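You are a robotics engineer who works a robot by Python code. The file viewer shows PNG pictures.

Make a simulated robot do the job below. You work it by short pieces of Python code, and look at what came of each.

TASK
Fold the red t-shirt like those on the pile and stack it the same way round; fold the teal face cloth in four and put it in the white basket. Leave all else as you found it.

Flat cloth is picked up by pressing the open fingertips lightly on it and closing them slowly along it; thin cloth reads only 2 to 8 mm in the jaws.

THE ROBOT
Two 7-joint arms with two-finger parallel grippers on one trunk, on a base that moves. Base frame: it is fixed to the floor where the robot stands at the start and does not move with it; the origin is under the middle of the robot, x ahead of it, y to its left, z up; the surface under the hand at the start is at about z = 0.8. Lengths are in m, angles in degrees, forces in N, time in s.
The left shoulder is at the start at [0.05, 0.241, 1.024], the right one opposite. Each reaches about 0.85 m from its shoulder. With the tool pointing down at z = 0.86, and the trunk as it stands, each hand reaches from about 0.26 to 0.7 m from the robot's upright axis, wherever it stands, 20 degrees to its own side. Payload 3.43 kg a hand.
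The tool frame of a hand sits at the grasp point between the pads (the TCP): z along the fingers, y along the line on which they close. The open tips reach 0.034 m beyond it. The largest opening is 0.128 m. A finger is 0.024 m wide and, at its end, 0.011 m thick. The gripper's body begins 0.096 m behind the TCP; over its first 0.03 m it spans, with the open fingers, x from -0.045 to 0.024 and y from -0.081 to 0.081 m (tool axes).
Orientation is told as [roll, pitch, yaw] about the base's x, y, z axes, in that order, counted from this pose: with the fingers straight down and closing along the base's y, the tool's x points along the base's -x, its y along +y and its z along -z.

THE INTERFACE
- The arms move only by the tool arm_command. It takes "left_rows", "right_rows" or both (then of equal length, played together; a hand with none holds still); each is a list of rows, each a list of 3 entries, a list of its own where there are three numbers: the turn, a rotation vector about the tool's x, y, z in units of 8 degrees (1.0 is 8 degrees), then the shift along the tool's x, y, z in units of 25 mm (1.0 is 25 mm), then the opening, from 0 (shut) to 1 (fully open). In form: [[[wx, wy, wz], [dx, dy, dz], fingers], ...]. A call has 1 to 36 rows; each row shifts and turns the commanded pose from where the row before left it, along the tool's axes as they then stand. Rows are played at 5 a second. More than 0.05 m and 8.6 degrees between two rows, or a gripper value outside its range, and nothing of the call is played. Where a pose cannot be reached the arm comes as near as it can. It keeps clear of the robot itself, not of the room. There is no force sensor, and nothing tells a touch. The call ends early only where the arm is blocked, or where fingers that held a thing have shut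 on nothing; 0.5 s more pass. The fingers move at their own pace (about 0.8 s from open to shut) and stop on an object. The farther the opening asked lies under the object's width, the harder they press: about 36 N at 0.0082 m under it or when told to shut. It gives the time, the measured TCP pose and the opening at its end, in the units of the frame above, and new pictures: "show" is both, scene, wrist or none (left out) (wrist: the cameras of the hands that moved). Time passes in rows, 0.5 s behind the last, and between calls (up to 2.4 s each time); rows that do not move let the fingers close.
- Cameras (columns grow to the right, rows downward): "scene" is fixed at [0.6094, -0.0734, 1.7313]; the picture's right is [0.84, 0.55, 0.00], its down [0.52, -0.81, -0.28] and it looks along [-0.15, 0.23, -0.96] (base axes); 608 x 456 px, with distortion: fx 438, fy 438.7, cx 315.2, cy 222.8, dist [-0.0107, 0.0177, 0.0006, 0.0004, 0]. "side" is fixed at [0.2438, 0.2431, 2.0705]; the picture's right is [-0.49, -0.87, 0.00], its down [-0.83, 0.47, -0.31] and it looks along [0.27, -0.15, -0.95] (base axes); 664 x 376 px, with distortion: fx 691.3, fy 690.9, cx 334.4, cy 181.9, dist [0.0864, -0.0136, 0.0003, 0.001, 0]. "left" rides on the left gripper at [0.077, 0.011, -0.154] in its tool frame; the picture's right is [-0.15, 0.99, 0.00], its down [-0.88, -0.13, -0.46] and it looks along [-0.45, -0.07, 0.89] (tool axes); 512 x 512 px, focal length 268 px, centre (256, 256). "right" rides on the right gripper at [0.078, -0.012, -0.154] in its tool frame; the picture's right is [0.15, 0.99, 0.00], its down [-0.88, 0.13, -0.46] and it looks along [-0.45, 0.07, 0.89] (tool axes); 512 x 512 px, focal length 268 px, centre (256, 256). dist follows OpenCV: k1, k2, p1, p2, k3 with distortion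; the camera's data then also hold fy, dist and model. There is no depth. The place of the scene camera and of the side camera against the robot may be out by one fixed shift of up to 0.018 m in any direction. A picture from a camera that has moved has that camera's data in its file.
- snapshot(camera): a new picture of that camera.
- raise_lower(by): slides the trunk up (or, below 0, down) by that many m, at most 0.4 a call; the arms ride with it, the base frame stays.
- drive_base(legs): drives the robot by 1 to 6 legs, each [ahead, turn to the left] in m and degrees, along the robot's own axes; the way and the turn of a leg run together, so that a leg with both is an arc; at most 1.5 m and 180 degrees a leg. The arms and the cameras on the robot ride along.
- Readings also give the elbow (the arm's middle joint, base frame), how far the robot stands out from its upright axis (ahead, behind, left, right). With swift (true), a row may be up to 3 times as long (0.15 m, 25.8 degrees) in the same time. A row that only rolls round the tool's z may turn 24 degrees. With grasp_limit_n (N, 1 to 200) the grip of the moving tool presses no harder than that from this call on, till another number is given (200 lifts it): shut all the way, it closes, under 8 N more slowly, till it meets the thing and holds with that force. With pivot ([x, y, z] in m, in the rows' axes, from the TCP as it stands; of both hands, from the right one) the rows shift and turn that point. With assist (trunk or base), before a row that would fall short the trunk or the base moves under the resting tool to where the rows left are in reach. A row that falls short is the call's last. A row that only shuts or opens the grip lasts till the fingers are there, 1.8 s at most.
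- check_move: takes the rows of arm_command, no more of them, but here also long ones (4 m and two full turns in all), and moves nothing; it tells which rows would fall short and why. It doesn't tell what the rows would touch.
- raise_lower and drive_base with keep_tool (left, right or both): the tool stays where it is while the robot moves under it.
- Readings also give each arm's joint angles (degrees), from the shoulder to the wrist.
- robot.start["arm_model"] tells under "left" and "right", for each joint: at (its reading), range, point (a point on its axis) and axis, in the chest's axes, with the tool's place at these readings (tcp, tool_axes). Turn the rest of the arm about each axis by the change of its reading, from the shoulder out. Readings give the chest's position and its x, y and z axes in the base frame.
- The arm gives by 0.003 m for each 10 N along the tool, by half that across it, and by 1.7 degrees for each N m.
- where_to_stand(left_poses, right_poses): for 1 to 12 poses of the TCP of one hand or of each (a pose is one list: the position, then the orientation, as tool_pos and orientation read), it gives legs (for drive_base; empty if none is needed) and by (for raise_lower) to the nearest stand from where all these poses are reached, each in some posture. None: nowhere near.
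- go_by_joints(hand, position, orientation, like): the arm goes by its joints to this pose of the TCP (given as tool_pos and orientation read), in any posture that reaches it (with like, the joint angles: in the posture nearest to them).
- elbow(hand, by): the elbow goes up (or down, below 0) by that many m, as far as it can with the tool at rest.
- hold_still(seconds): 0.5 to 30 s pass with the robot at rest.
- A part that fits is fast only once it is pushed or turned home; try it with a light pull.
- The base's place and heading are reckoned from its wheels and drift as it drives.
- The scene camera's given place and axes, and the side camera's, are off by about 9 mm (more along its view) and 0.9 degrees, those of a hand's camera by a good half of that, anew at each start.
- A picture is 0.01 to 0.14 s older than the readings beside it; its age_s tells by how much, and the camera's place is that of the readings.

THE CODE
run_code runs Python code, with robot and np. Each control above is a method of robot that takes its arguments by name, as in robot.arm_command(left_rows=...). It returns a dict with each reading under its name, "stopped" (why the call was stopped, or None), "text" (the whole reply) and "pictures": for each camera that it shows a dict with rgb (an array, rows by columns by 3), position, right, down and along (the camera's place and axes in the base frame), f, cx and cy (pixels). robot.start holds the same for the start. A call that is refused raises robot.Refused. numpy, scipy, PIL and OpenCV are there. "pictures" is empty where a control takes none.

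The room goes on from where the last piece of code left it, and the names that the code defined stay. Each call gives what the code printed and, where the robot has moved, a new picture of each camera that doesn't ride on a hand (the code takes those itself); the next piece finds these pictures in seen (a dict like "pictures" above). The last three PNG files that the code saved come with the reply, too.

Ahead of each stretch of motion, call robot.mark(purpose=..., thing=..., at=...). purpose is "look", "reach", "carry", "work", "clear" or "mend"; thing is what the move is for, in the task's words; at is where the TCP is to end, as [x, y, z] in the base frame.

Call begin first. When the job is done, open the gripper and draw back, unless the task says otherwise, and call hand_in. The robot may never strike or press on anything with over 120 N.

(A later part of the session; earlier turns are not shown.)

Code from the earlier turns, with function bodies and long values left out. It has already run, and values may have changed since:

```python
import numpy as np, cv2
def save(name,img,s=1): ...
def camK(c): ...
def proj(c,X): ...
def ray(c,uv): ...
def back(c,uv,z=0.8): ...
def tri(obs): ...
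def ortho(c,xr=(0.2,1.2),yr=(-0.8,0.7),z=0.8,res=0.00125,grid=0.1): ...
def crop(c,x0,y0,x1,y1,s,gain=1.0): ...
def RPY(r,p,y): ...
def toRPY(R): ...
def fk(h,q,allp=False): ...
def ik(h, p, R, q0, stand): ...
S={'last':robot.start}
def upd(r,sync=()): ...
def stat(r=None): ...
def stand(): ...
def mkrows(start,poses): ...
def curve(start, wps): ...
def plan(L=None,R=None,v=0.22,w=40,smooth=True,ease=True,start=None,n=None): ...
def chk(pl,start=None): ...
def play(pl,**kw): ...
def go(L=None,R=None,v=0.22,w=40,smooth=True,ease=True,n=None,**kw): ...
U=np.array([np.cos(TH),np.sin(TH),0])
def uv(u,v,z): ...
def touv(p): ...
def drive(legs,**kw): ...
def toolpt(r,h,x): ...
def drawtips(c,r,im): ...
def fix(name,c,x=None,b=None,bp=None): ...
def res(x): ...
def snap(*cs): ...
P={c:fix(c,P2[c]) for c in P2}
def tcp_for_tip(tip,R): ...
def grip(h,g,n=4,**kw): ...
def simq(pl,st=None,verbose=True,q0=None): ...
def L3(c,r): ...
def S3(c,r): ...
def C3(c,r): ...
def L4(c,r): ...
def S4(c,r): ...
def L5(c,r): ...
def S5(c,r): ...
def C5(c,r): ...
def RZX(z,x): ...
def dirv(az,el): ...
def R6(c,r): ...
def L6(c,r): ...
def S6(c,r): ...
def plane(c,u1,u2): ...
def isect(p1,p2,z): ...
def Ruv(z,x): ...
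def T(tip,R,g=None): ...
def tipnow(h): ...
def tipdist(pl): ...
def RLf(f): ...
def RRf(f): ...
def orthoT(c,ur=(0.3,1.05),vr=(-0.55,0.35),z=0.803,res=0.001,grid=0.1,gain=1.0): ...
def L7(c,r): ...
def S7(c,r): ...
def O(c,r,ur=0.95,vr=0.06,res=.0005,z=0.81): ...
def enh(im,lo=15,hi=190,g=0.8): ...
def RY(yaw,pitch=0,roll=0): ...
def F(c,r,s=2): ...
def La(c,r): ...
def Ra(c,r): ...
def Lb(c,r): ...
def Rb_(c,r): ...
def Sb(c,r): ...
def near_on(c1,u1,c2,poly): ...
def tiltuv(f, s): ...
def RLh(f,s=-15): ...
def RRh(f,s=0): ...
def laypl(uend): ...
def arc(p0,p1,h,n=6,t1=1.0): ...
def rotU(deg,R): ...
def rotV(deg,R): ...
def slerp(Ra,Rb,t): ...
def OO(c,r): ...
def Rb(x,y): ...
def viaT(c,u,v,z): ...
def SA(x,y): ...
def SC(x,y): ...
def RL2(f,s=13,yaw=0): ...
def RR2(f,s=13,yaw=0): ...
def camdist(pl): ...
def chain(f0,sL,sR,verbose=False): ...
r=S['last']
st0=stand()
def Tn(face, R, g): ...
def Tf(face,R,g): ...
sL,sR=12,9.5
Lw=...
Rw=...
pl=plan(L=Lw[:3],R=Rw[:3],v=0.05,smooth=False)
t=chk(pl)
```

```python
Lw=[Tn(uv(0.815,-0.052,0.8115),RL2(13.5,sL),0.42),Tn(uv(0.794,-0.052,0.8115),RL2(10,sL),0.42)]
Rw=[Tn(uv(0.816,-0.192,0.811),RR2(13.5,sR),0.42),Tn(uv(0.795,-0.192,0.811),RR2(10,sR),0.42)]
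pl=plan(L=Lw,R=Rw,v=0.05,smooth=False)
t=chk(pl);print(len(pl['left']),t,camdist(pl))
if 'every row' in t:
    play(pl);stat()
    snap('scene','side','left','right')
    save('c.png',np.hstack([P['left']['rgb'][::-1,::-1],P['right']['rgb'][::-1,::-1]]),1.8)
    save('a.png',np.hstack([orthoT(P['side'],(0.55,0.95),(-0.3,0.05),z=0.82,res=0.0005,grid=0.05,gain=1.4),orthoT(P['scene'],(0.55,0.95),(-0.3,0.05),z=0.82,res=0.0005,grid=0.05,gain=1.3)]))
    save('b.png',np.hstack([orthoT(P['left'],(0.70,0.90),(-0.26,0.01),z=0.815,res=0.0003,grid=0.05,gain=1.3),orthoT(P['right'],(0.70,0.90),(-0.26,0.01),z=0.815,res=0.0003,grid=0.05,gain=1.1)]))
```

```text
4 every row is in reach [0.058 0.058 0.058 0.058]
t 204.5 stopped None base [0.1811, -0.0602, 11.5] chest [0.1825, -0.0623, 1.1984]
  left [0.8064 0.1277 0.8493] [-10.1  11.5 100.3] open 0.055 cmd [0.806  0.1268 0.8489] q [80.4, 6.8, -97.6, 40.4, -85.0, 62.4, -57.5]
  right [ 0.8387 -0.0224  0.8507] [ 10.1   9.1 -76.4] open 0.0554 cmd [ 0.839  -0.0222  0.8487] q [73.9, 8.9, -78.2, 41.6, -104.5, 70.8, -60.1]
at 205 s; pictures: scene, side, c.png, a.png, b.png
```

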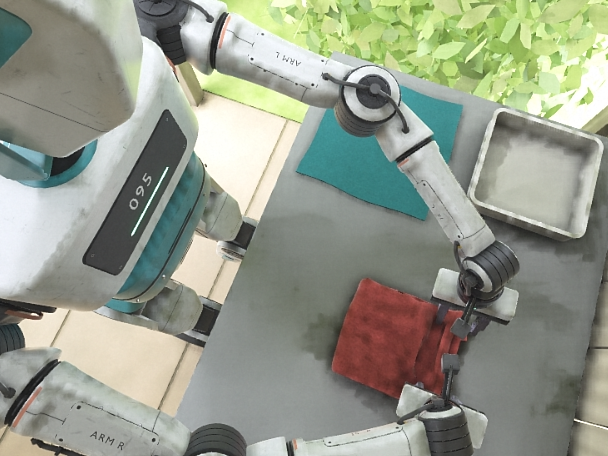

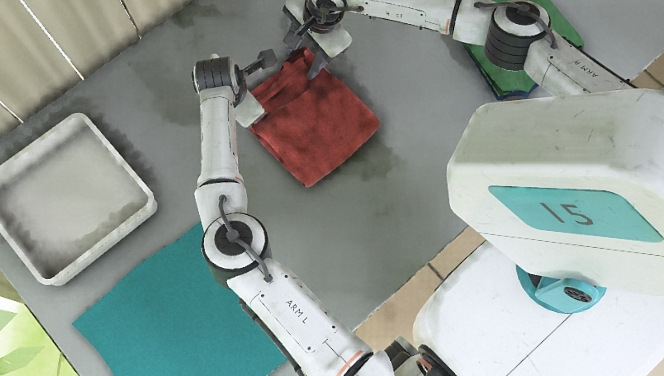

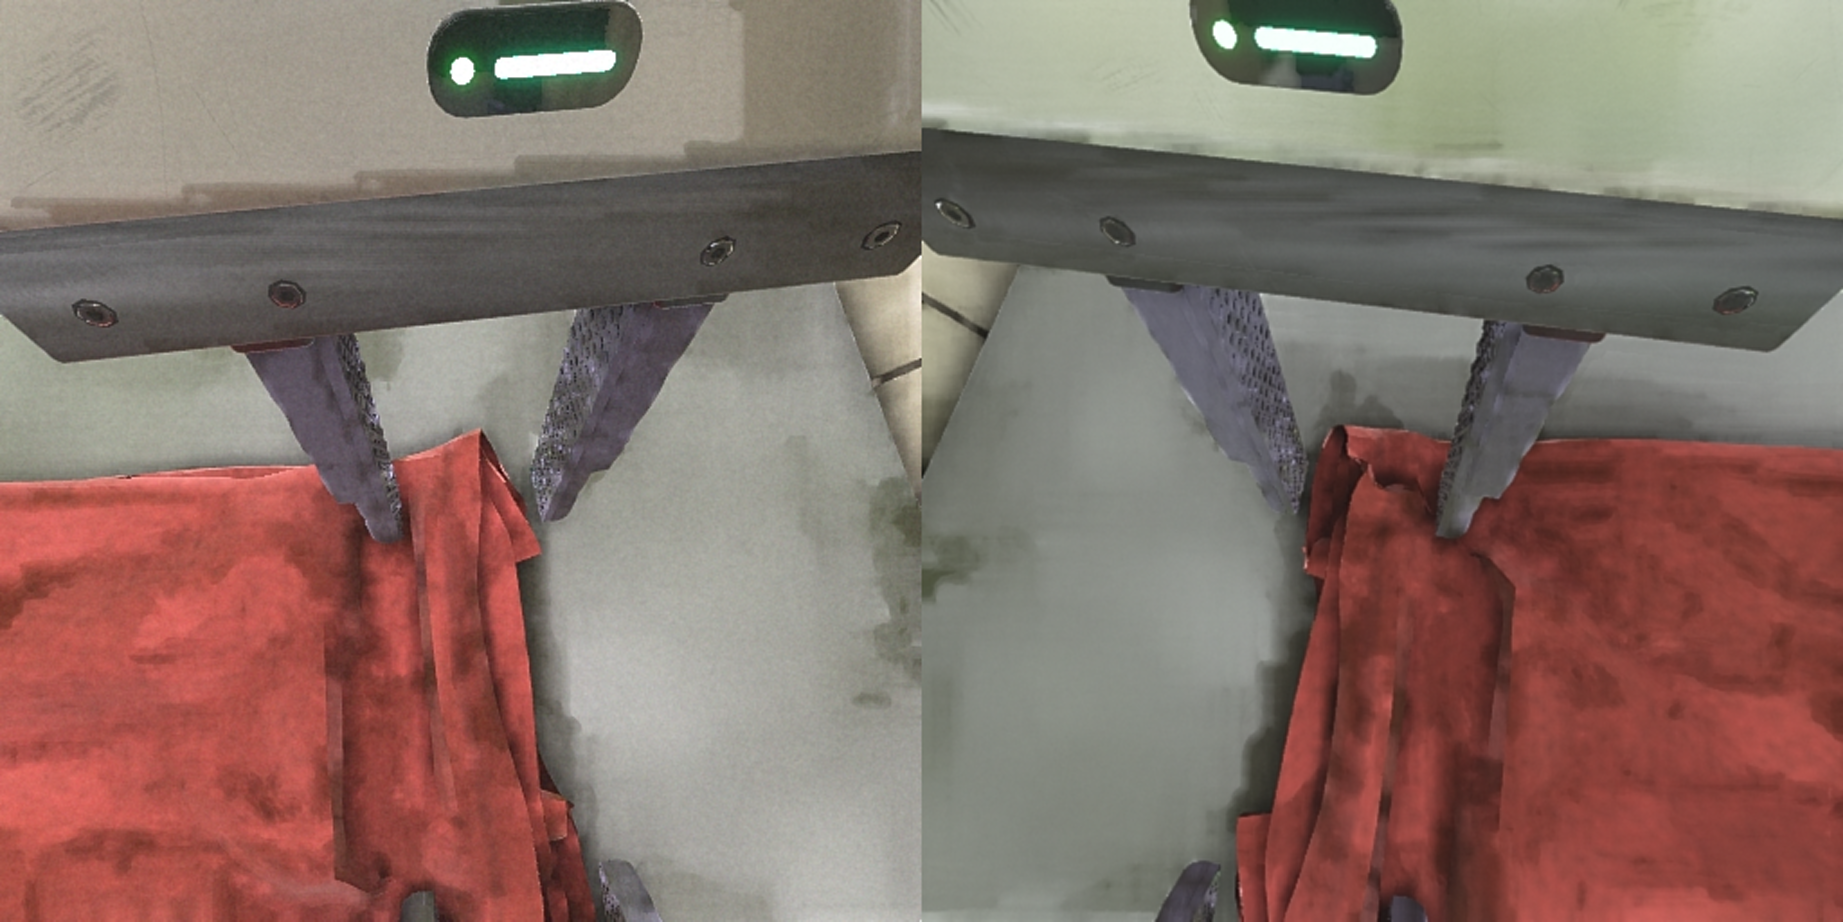

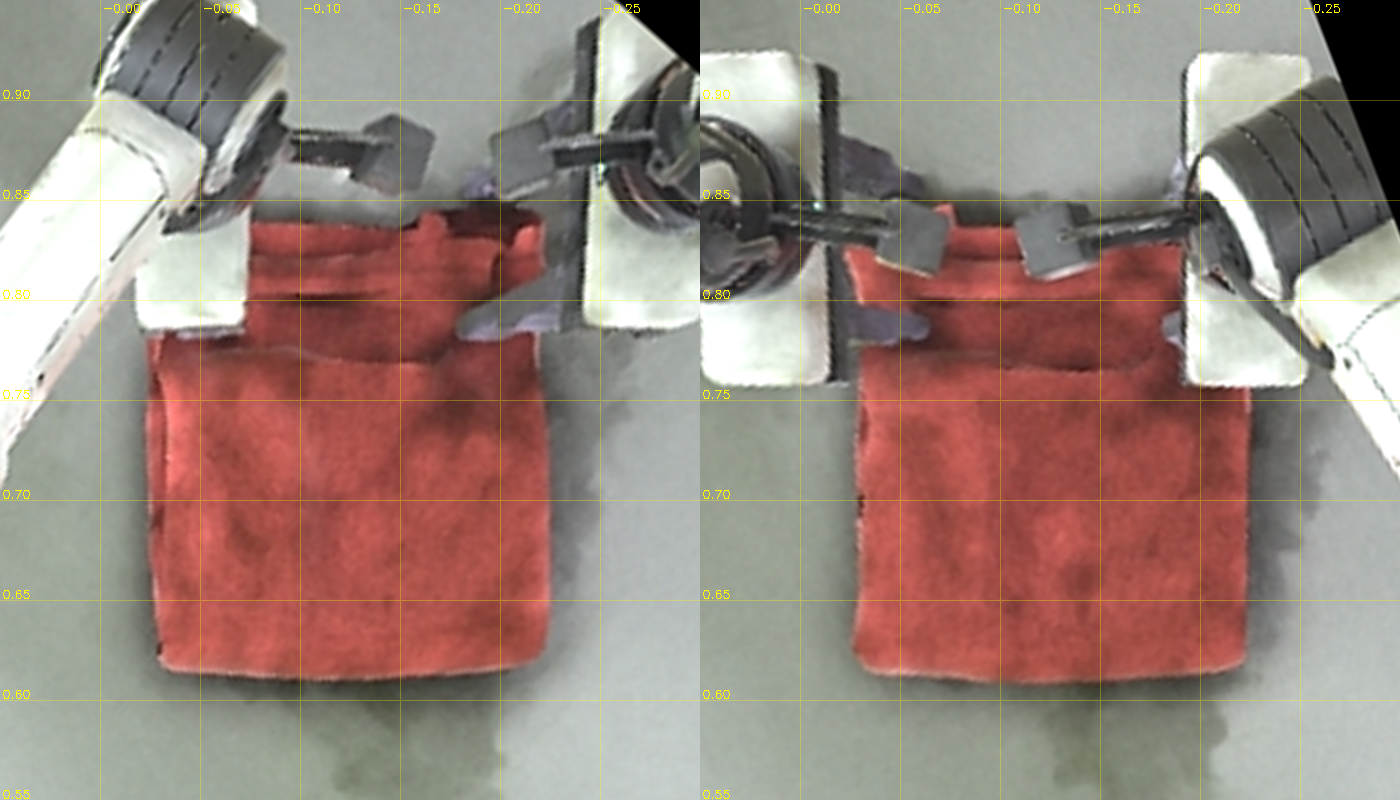

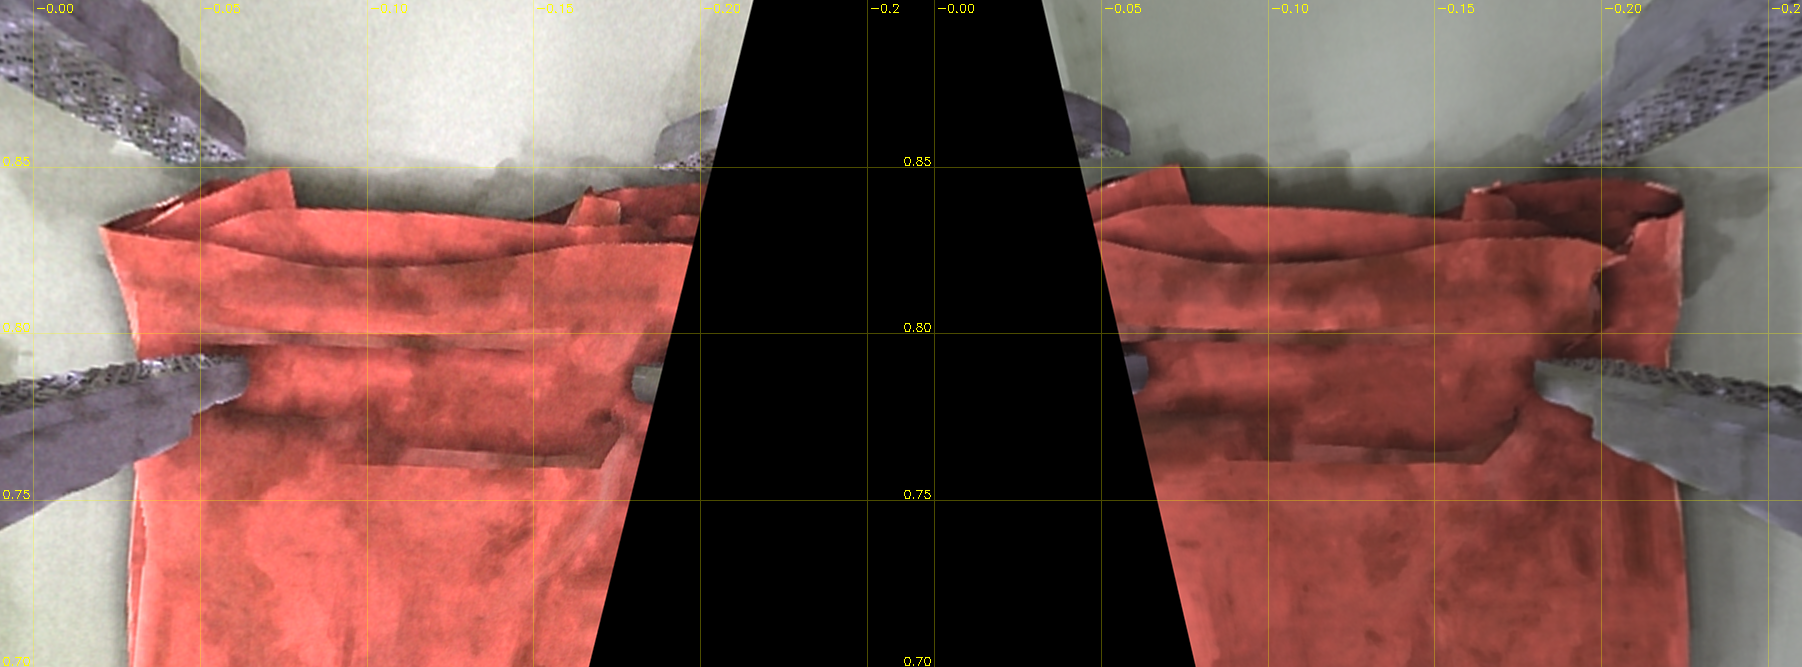

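```python
Lw=[Tn(uv(0.74,-0.052,0.811),RL2(1,sL),0.43),Tn(uv(0.68,-0.052,0.8103),RL2(-7.5,sL),0.44)]
Rw=[Tn(uv(0.741,-0.192,0.8103),RR2(1,sR),0.43),Tn(uv(0.681,-0.192,0.809),RR2(-7.5,sR),0.44)]
pl=plan(L=Lw,R=Rw,v=0.09,smooth=False)
t=chk(pl);print(len(pl['left']),t,camdist(pl));simq(pl)
if 'every row' in t:
    play(pl);stat()
    snap('scene','side','left','right')
    save('c.png',np.hstack([P['left']['rgb'][::-1,::-1],P['right']['rgb'][::-1,::-1]]),1.8)
    save('a.png',np.hstack([orthoT(P['side'],(0.45,0.85),(-0.3,0.05),z=0.82,res=0.0005,grid=0.05,gain=1.4),orthoT(P['scene'],(0.45,0.85),(-0.3,0.05),z=0.82,res=0.0005,grid=0.05,gain=1.3)]))
    save('b.png',np.hstack([orthoT(P['left'],(0.60,0.80),(-0.26,0.01),z=0.815,res=0.0003,grid=0.05,gain=1.3),orthoT(P['right'],(0.60,0.80),(-0.26,0.01),z=0.815,res=0.0003,grid=0.05,gain=1.1)]))
```

```text
7 every row is in reach [0.058 0.058 0.058 0.058 0.058 0.058 0.058]
left end q [ 80.  13. -97.  55. -79.  74. -49.] worst mm 0.0
right end q [ 71.  16. -78.  56. -97.  85. -52.] worst mm 0.0
t 206.5 stopped None base [0.1811, -0.0602, 11.5] chest [0.1825, -0.062, 1.1984]
  left [0.7058 0.1061 0.8399] [  7.9  11.7 103.9] open 0.055 cmd [0.7059 0.1054 0.8396] q [79.5, 13.9, -97.0, 56.1, -78.9, 74.0, -48.6]
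  right [ 0.7388 -0.0436  0.841 ] [ -7.4   9.1 -79.5] open 0.0566 cmd [ 0.7389 -0.0437  0.8386] q [70.9, 15.7, -78.1, 56.8, -97.1, 85.2, -50.8]
at 207 s; pictures: scene, side, c.png, a.png, b.png
```

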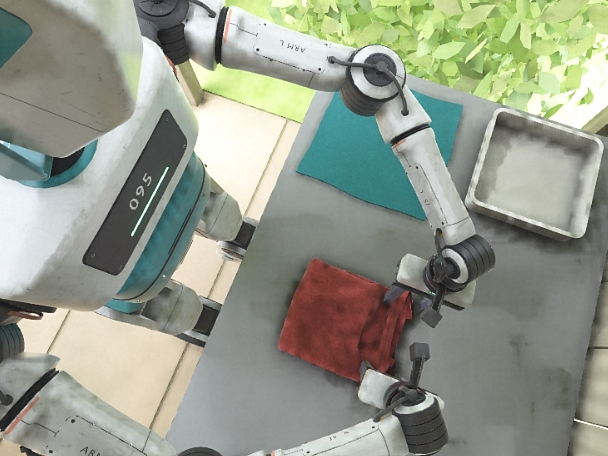

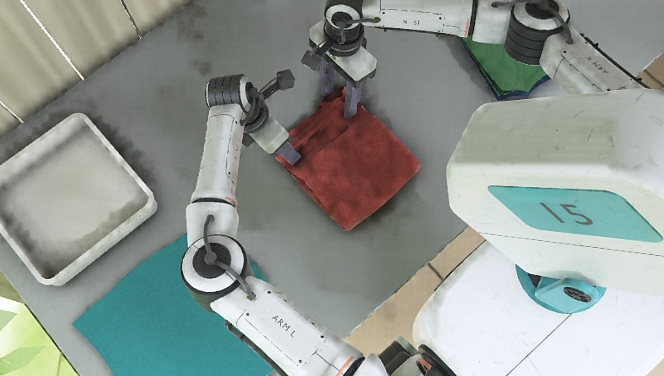

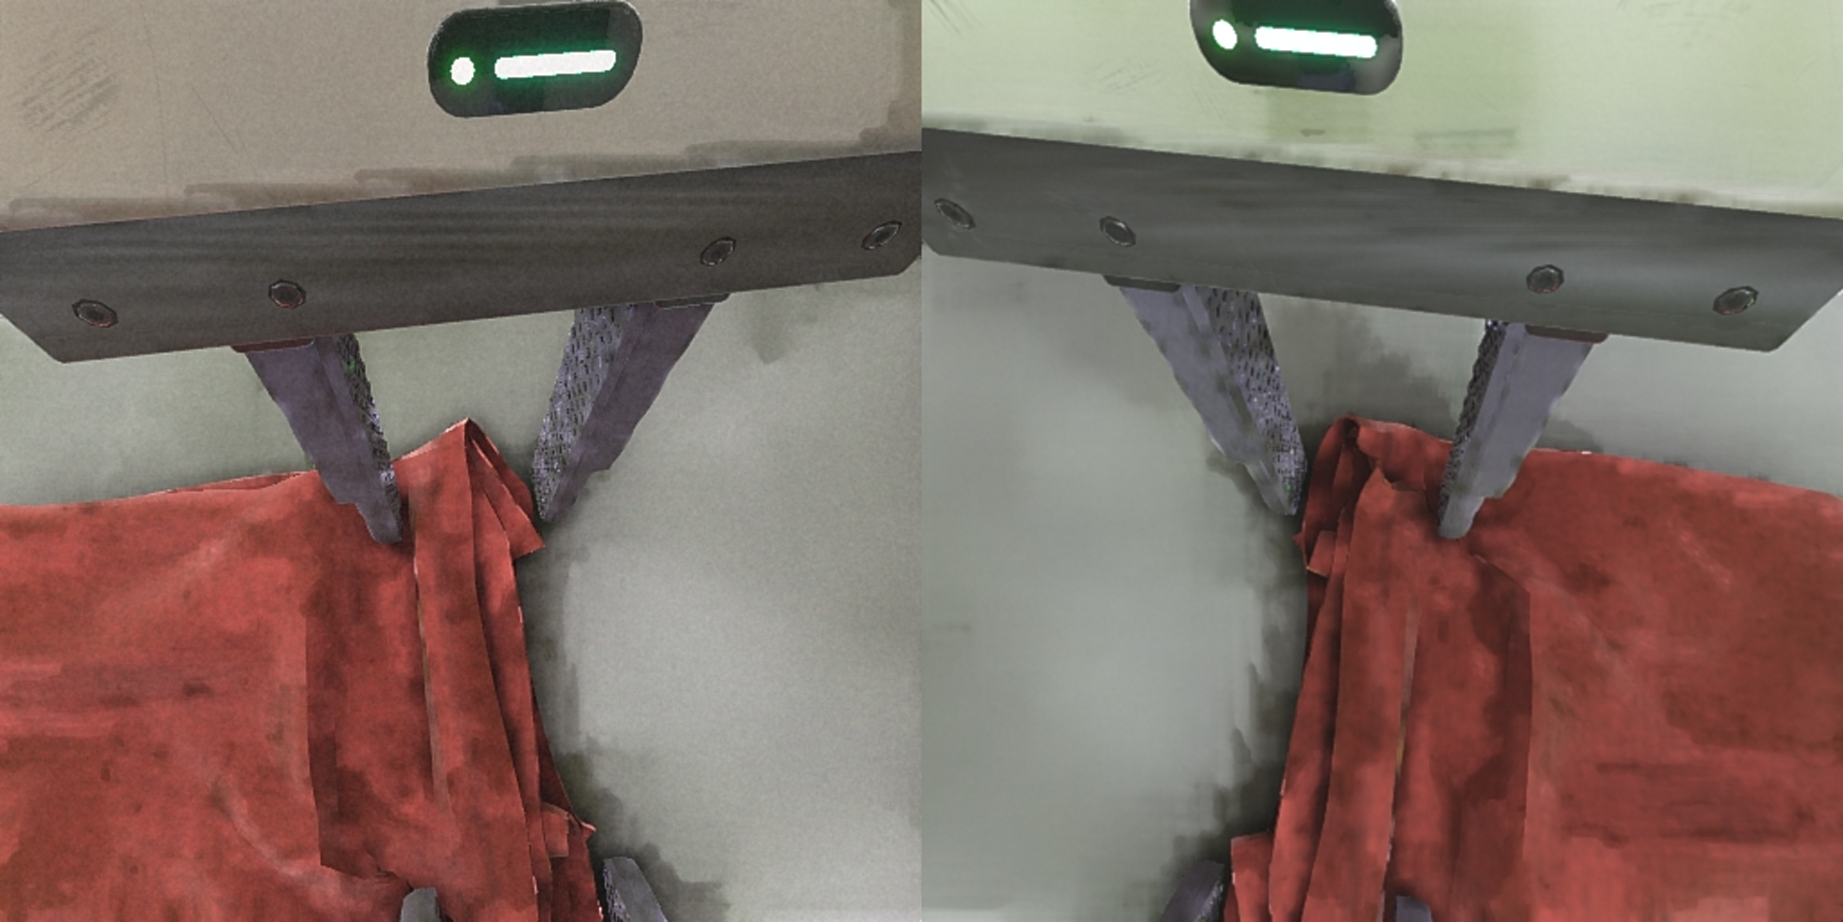

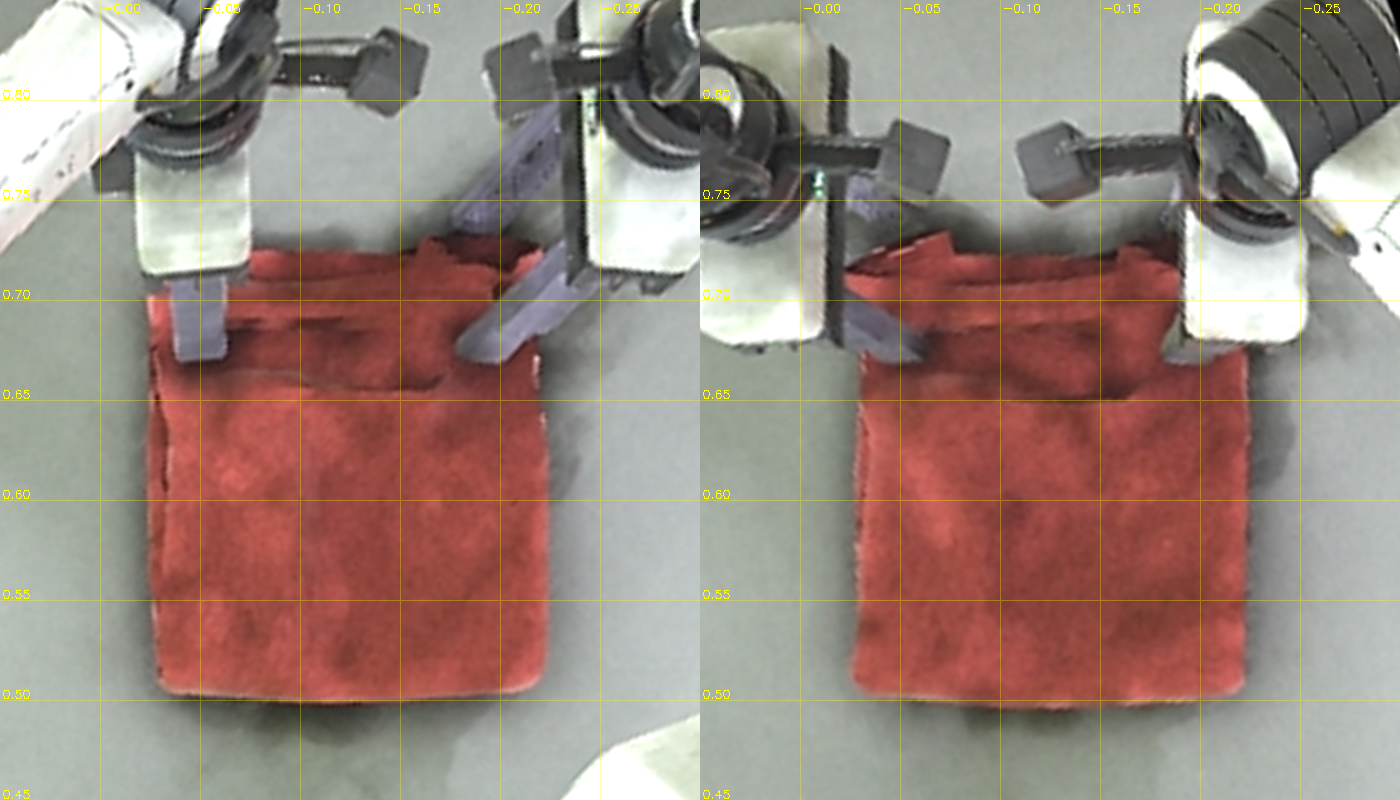

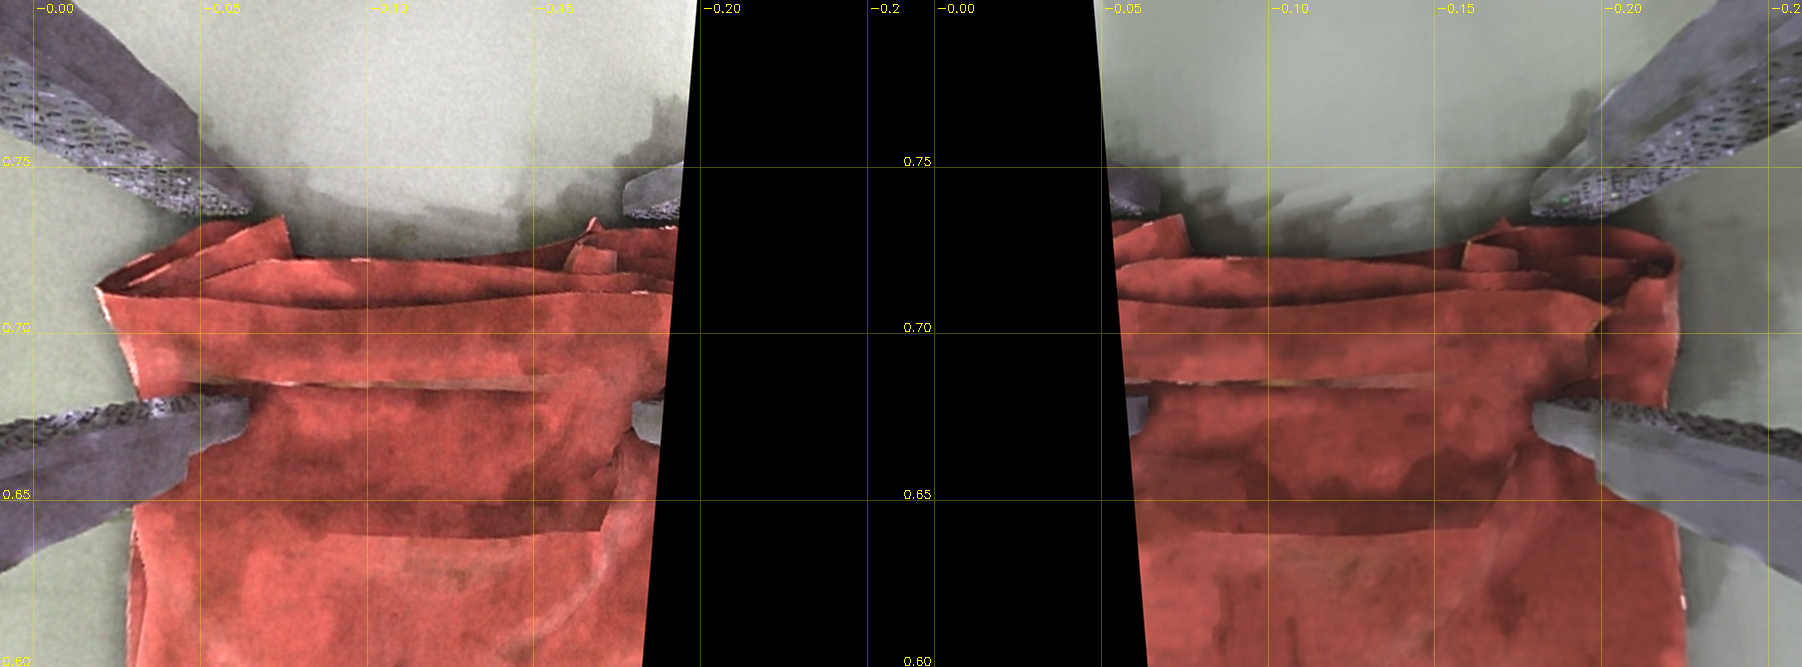

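```python
robot.mark(purpose='reach',thing='red t-shirt (shoulders and hem together)',at=list(tcp_for_tip(uv(0.692,-0.192,0.803),RR2(-14,sR))))
Lw=[Tf(uv(0.716,-0.052,0.8022),RL2(-11,sL),0.235),Tf(uv(0.700,-0.052,0.8022),RL2(-15,sL),0.094),Tf(uv(0.692,-0.052,0.8035),RL2(-15,sL),0)]
Rw=[Tf(uv(0.717,-0.192,0.8008),RR2(-11,sR),0.235),Tf(uv(0.701,-0.192,0.8008),RR2(-15,sR),0.094),Tf(uv(0.693,-0.192,0.802),RR2(-15,sR),0)]
pl=plan(L=Lw,R=Rw,v=0.01,w=40,smooth=False,ease=False,n=9)
t=chk(pl);print(len(pl['left']),t,camdist(pl),[round(g,2) for p,R,g in pl['left']]);simq(pl)
if 'every row' in t:
    play(pl);stat()
    snap('scene','side','left','right')
    save('c.png',np.hstack([P['left']['rgb'][::-1,::-1],P['right']['rgb'][::-1,::-1]]),1.8)
    save('a.png',np.hstack([enh(P['left']['rgb'][::-1,::-1][220:420,190:340].copy()),enh(P['right']['rgb'][::-1,::-1][220:420,170:320].copy())]),6)
```

```text
9 every row is in reach [0.058 0.058 0.058 0.058 0.058 0.058 0.058 0.058 0.058] [np.float64(0.38), np.float64(0.33), np.float64(0.27), np.float64(0.22), np.float64(0.18), np.float64(0.15), np.float64(0.11), np.float64(0.06), np.float64(0.0)]
left end q [ 78.   9. -96.  45. -75.  81. -54.] worst mm 0.0
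right end q [ 71.  12. -77.  46. -93.  90. -56.] worst mm 0.0
t 208.9 stopped None base [0.1811, -0.0602, 11.5] chest [0.1816, -0.0621, 1.1984]
  left [0.6951 0.1039 0.8394] [ 15.4  11.8 105.3] open 0.0064 cmd [0.6945 0.1029 0.8356] q [78.1, 9.8, -95.5, 46.3, -74.3, 81.2, -53.9]
  right [ 0.728  -0.0451  0.8411] [-15.2   9.3 -80.4] open 0.0061 cmd [ 0.7275 -0.0461  0.8344] q [71.4, 11.1, -77.4, 46.3, -92.9, 90.9, -56.0]
at 209 s; pictures: scene, side, c.png, a.png
```

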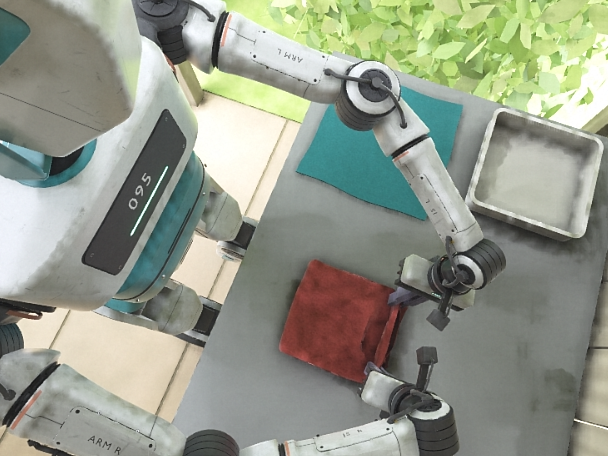

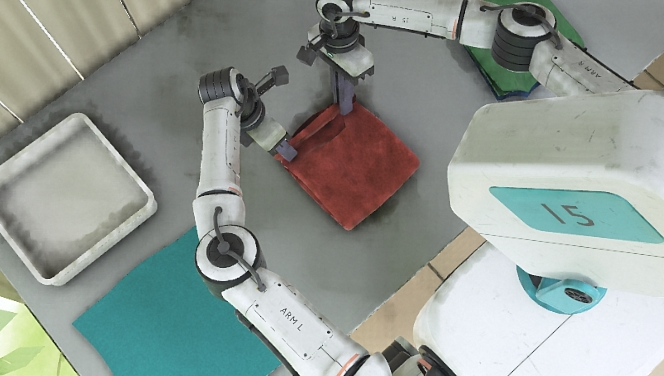

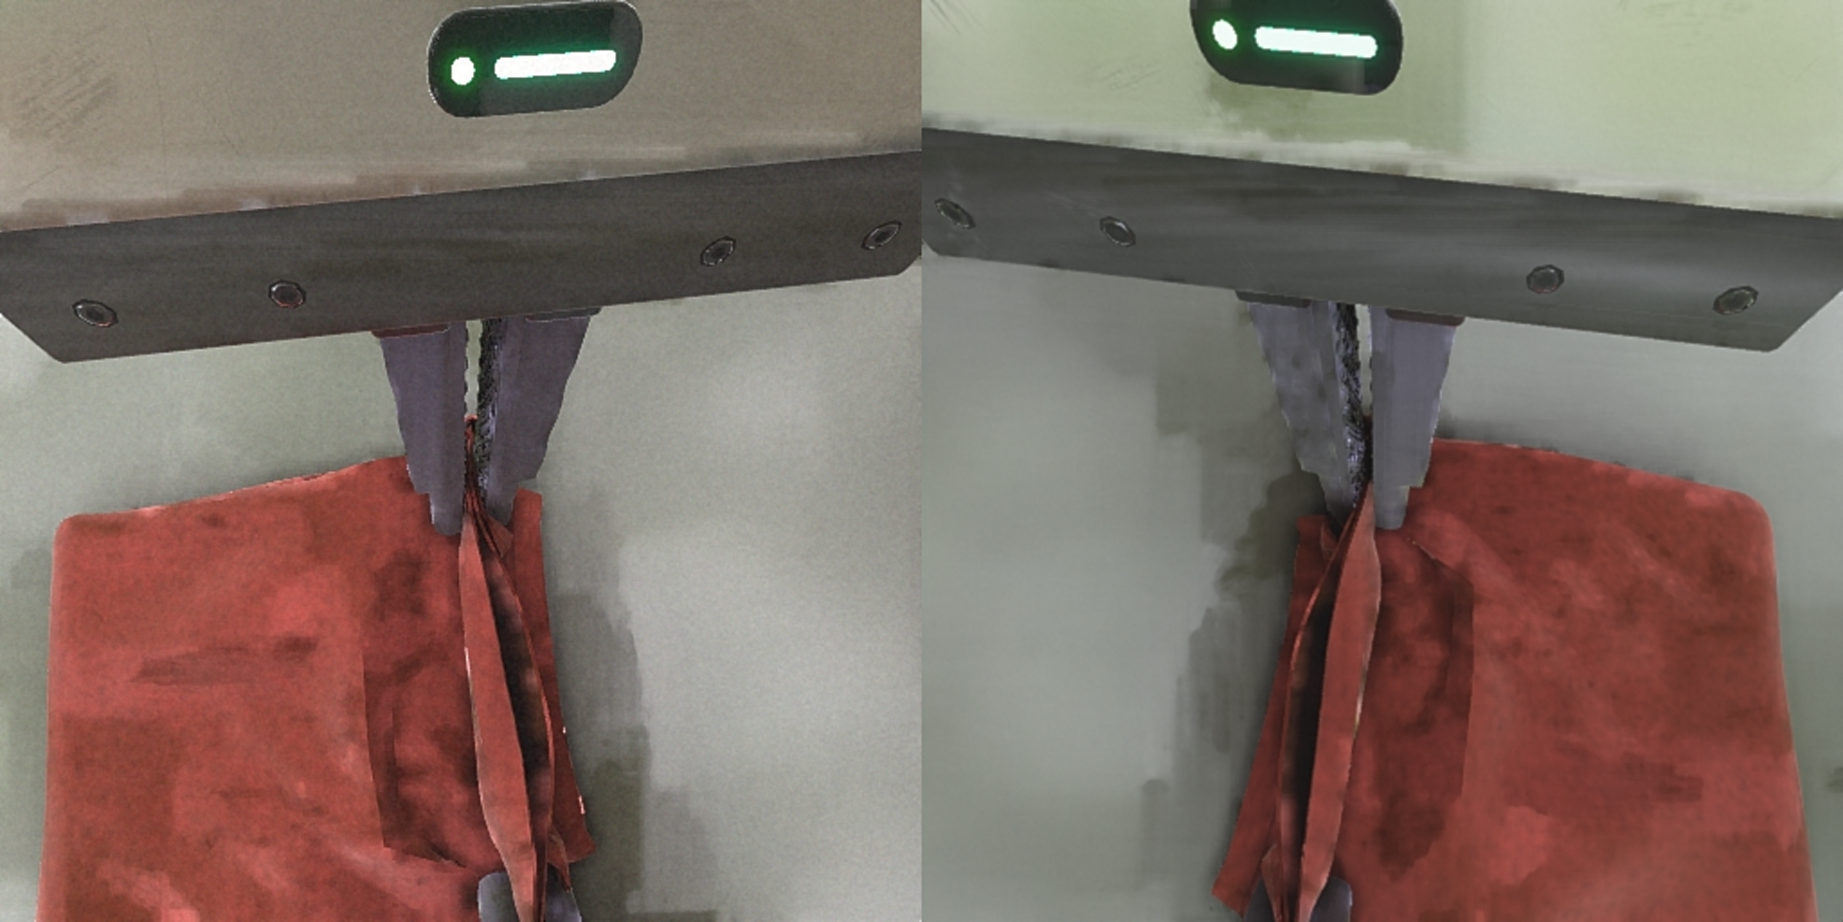

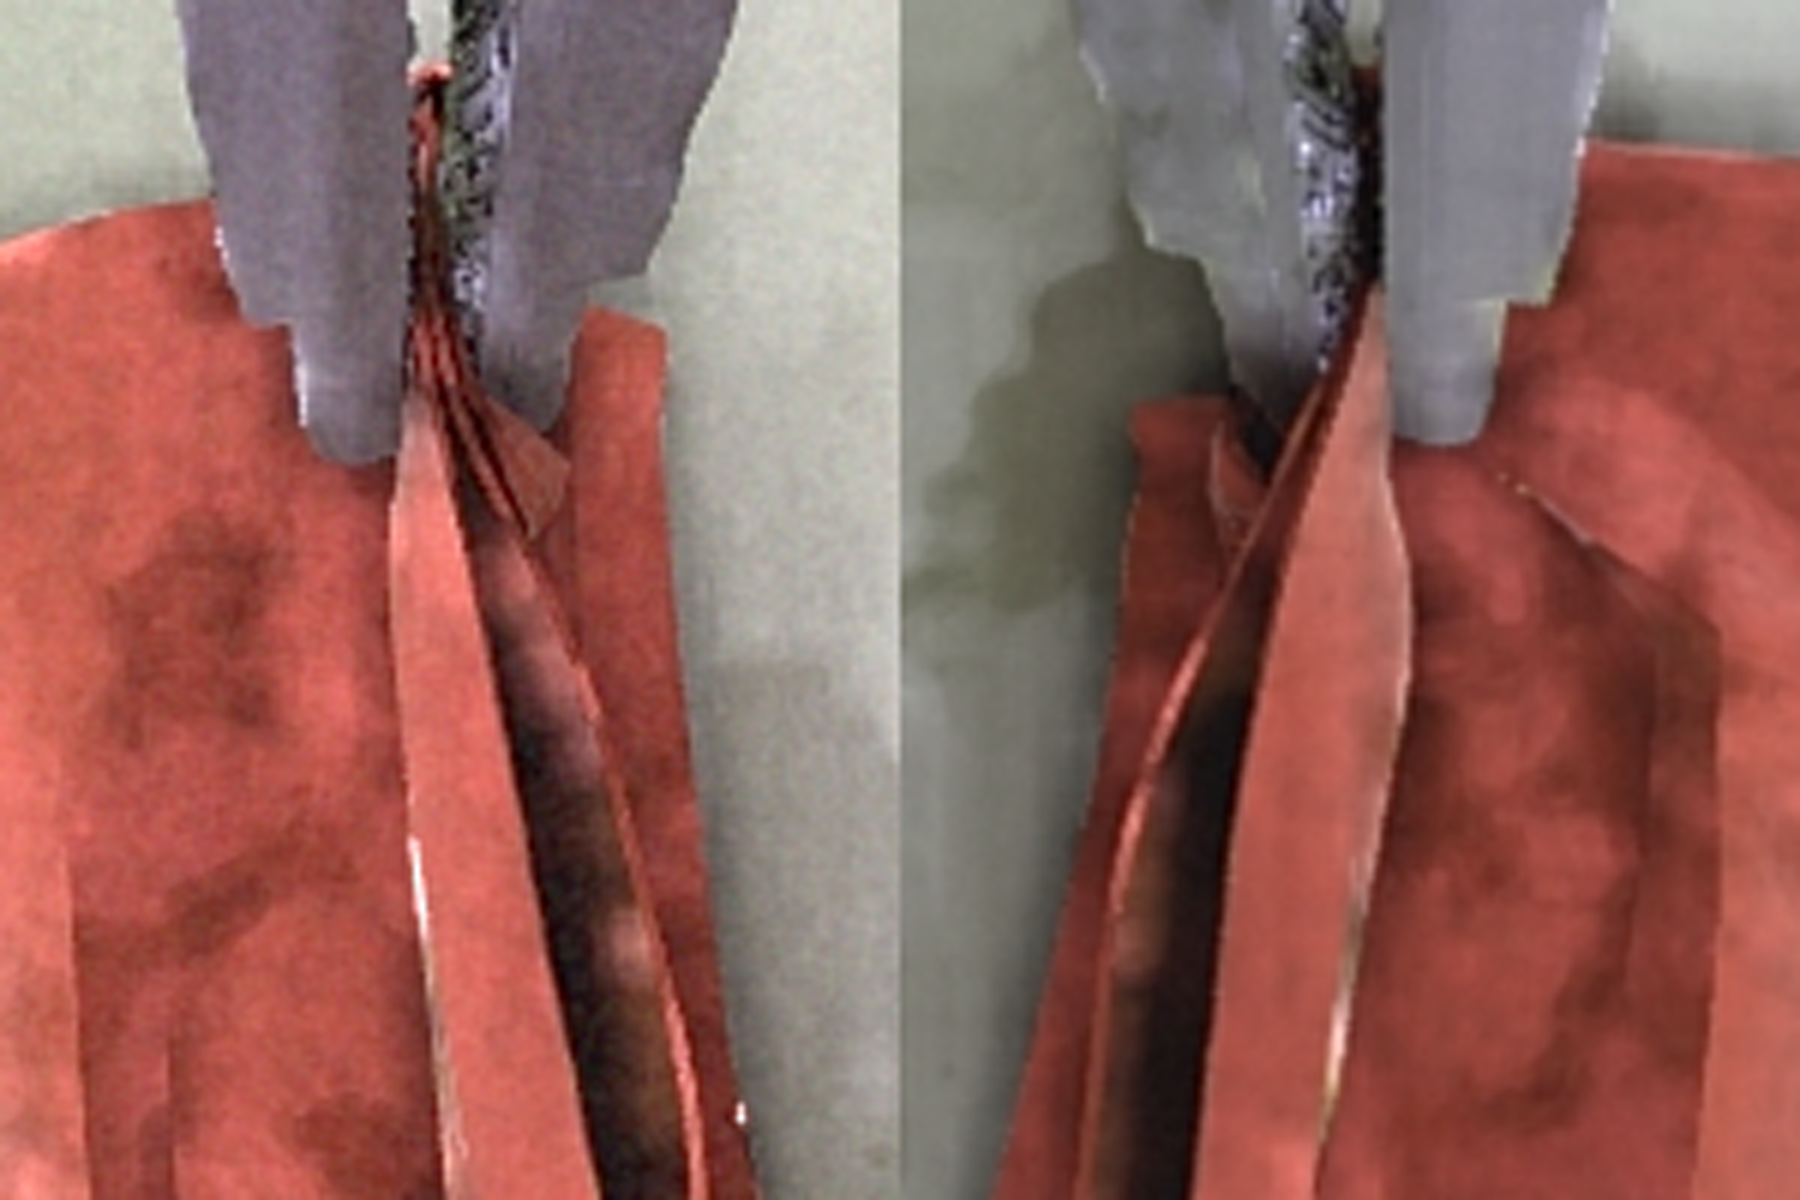

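```python
robot.mark(purpose='carry',thing='red t-shirt (folded) to the pile',at=[0.61,-0.415,0.89])
def pair(c,yaw,f,d=0.140,sl=None,sr=None,g=0):
    # c: midpoint of the two tips (base xyz), yaw: heading of the packet axis in base degrees
    a=np.radians(yaw);n=np.array([-np.sin(a),np.cos(a),0]);c=np.array(c,float)
    return T(c+n*d/2,RL2(f,sl or sL,yaw-12.1),g),T(c-n*d/2,RR2(f,sr or sR,yaw-12.1),g)
def pairs(W): return dict(L=[w[0] for w in W],R=[w[1] for w in W])
W=[pair(uv(0.692,-0.122,0.825),12.1,-12),pair(uv(0.675,-0.122,0.88),12.1,-4),pair(uv(0.65,-0.122,0.925),12.1,3)]
pl=plan(**pairs(W),v=0.14)
t=chk(pl);print(len(pl['left']),t,camdist(pl));simq(pl)
if 'every row' in t:
    play(pl);stat()
    snap('scene','side','left','right')
    save('c.png',np.hstack([P['left']['rgb'][::-1,::-1],P['right']['rgb'][::-1,::-1]]),1.8)
    save('a.png',crop(P['scene'],250,220,480,440,5,1.3))
```

```text
6 every row is in reach [0.058 0.058 0.058 0.058 0.058 0.058]
left end q [ 93.  29. -95.  95. -86.  74. -24.] worst mm 0.0
right end q [ 77.  32. -74.  96. -99.  91. -28.] worst mm 0.0
t 210.7 stopped None base [0.1811, -0.0602, 11.5] chest [0.183, -0.0621, 1.1988]
  left [0.644  0.0926 0.9582] [ -2.9  11.8 101.8] open 0.0061 cmd [0.6433 0.092  0.9582] q [94.3, 29.0, -97.4, 95.4, -84.6, 72.4, -23.7]
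  right [ 0.675  -0.0567  0.96  ] [  2.6   9.2 -77.8] open 0.0058 cmd [ 0.6753 -0.0573  0.9585] q [77.4, 30.8, -74.3, 96.0, -97.9, 90.7, -27.7]
at 211 s; pictures: scene, side, c.png, a.png
```

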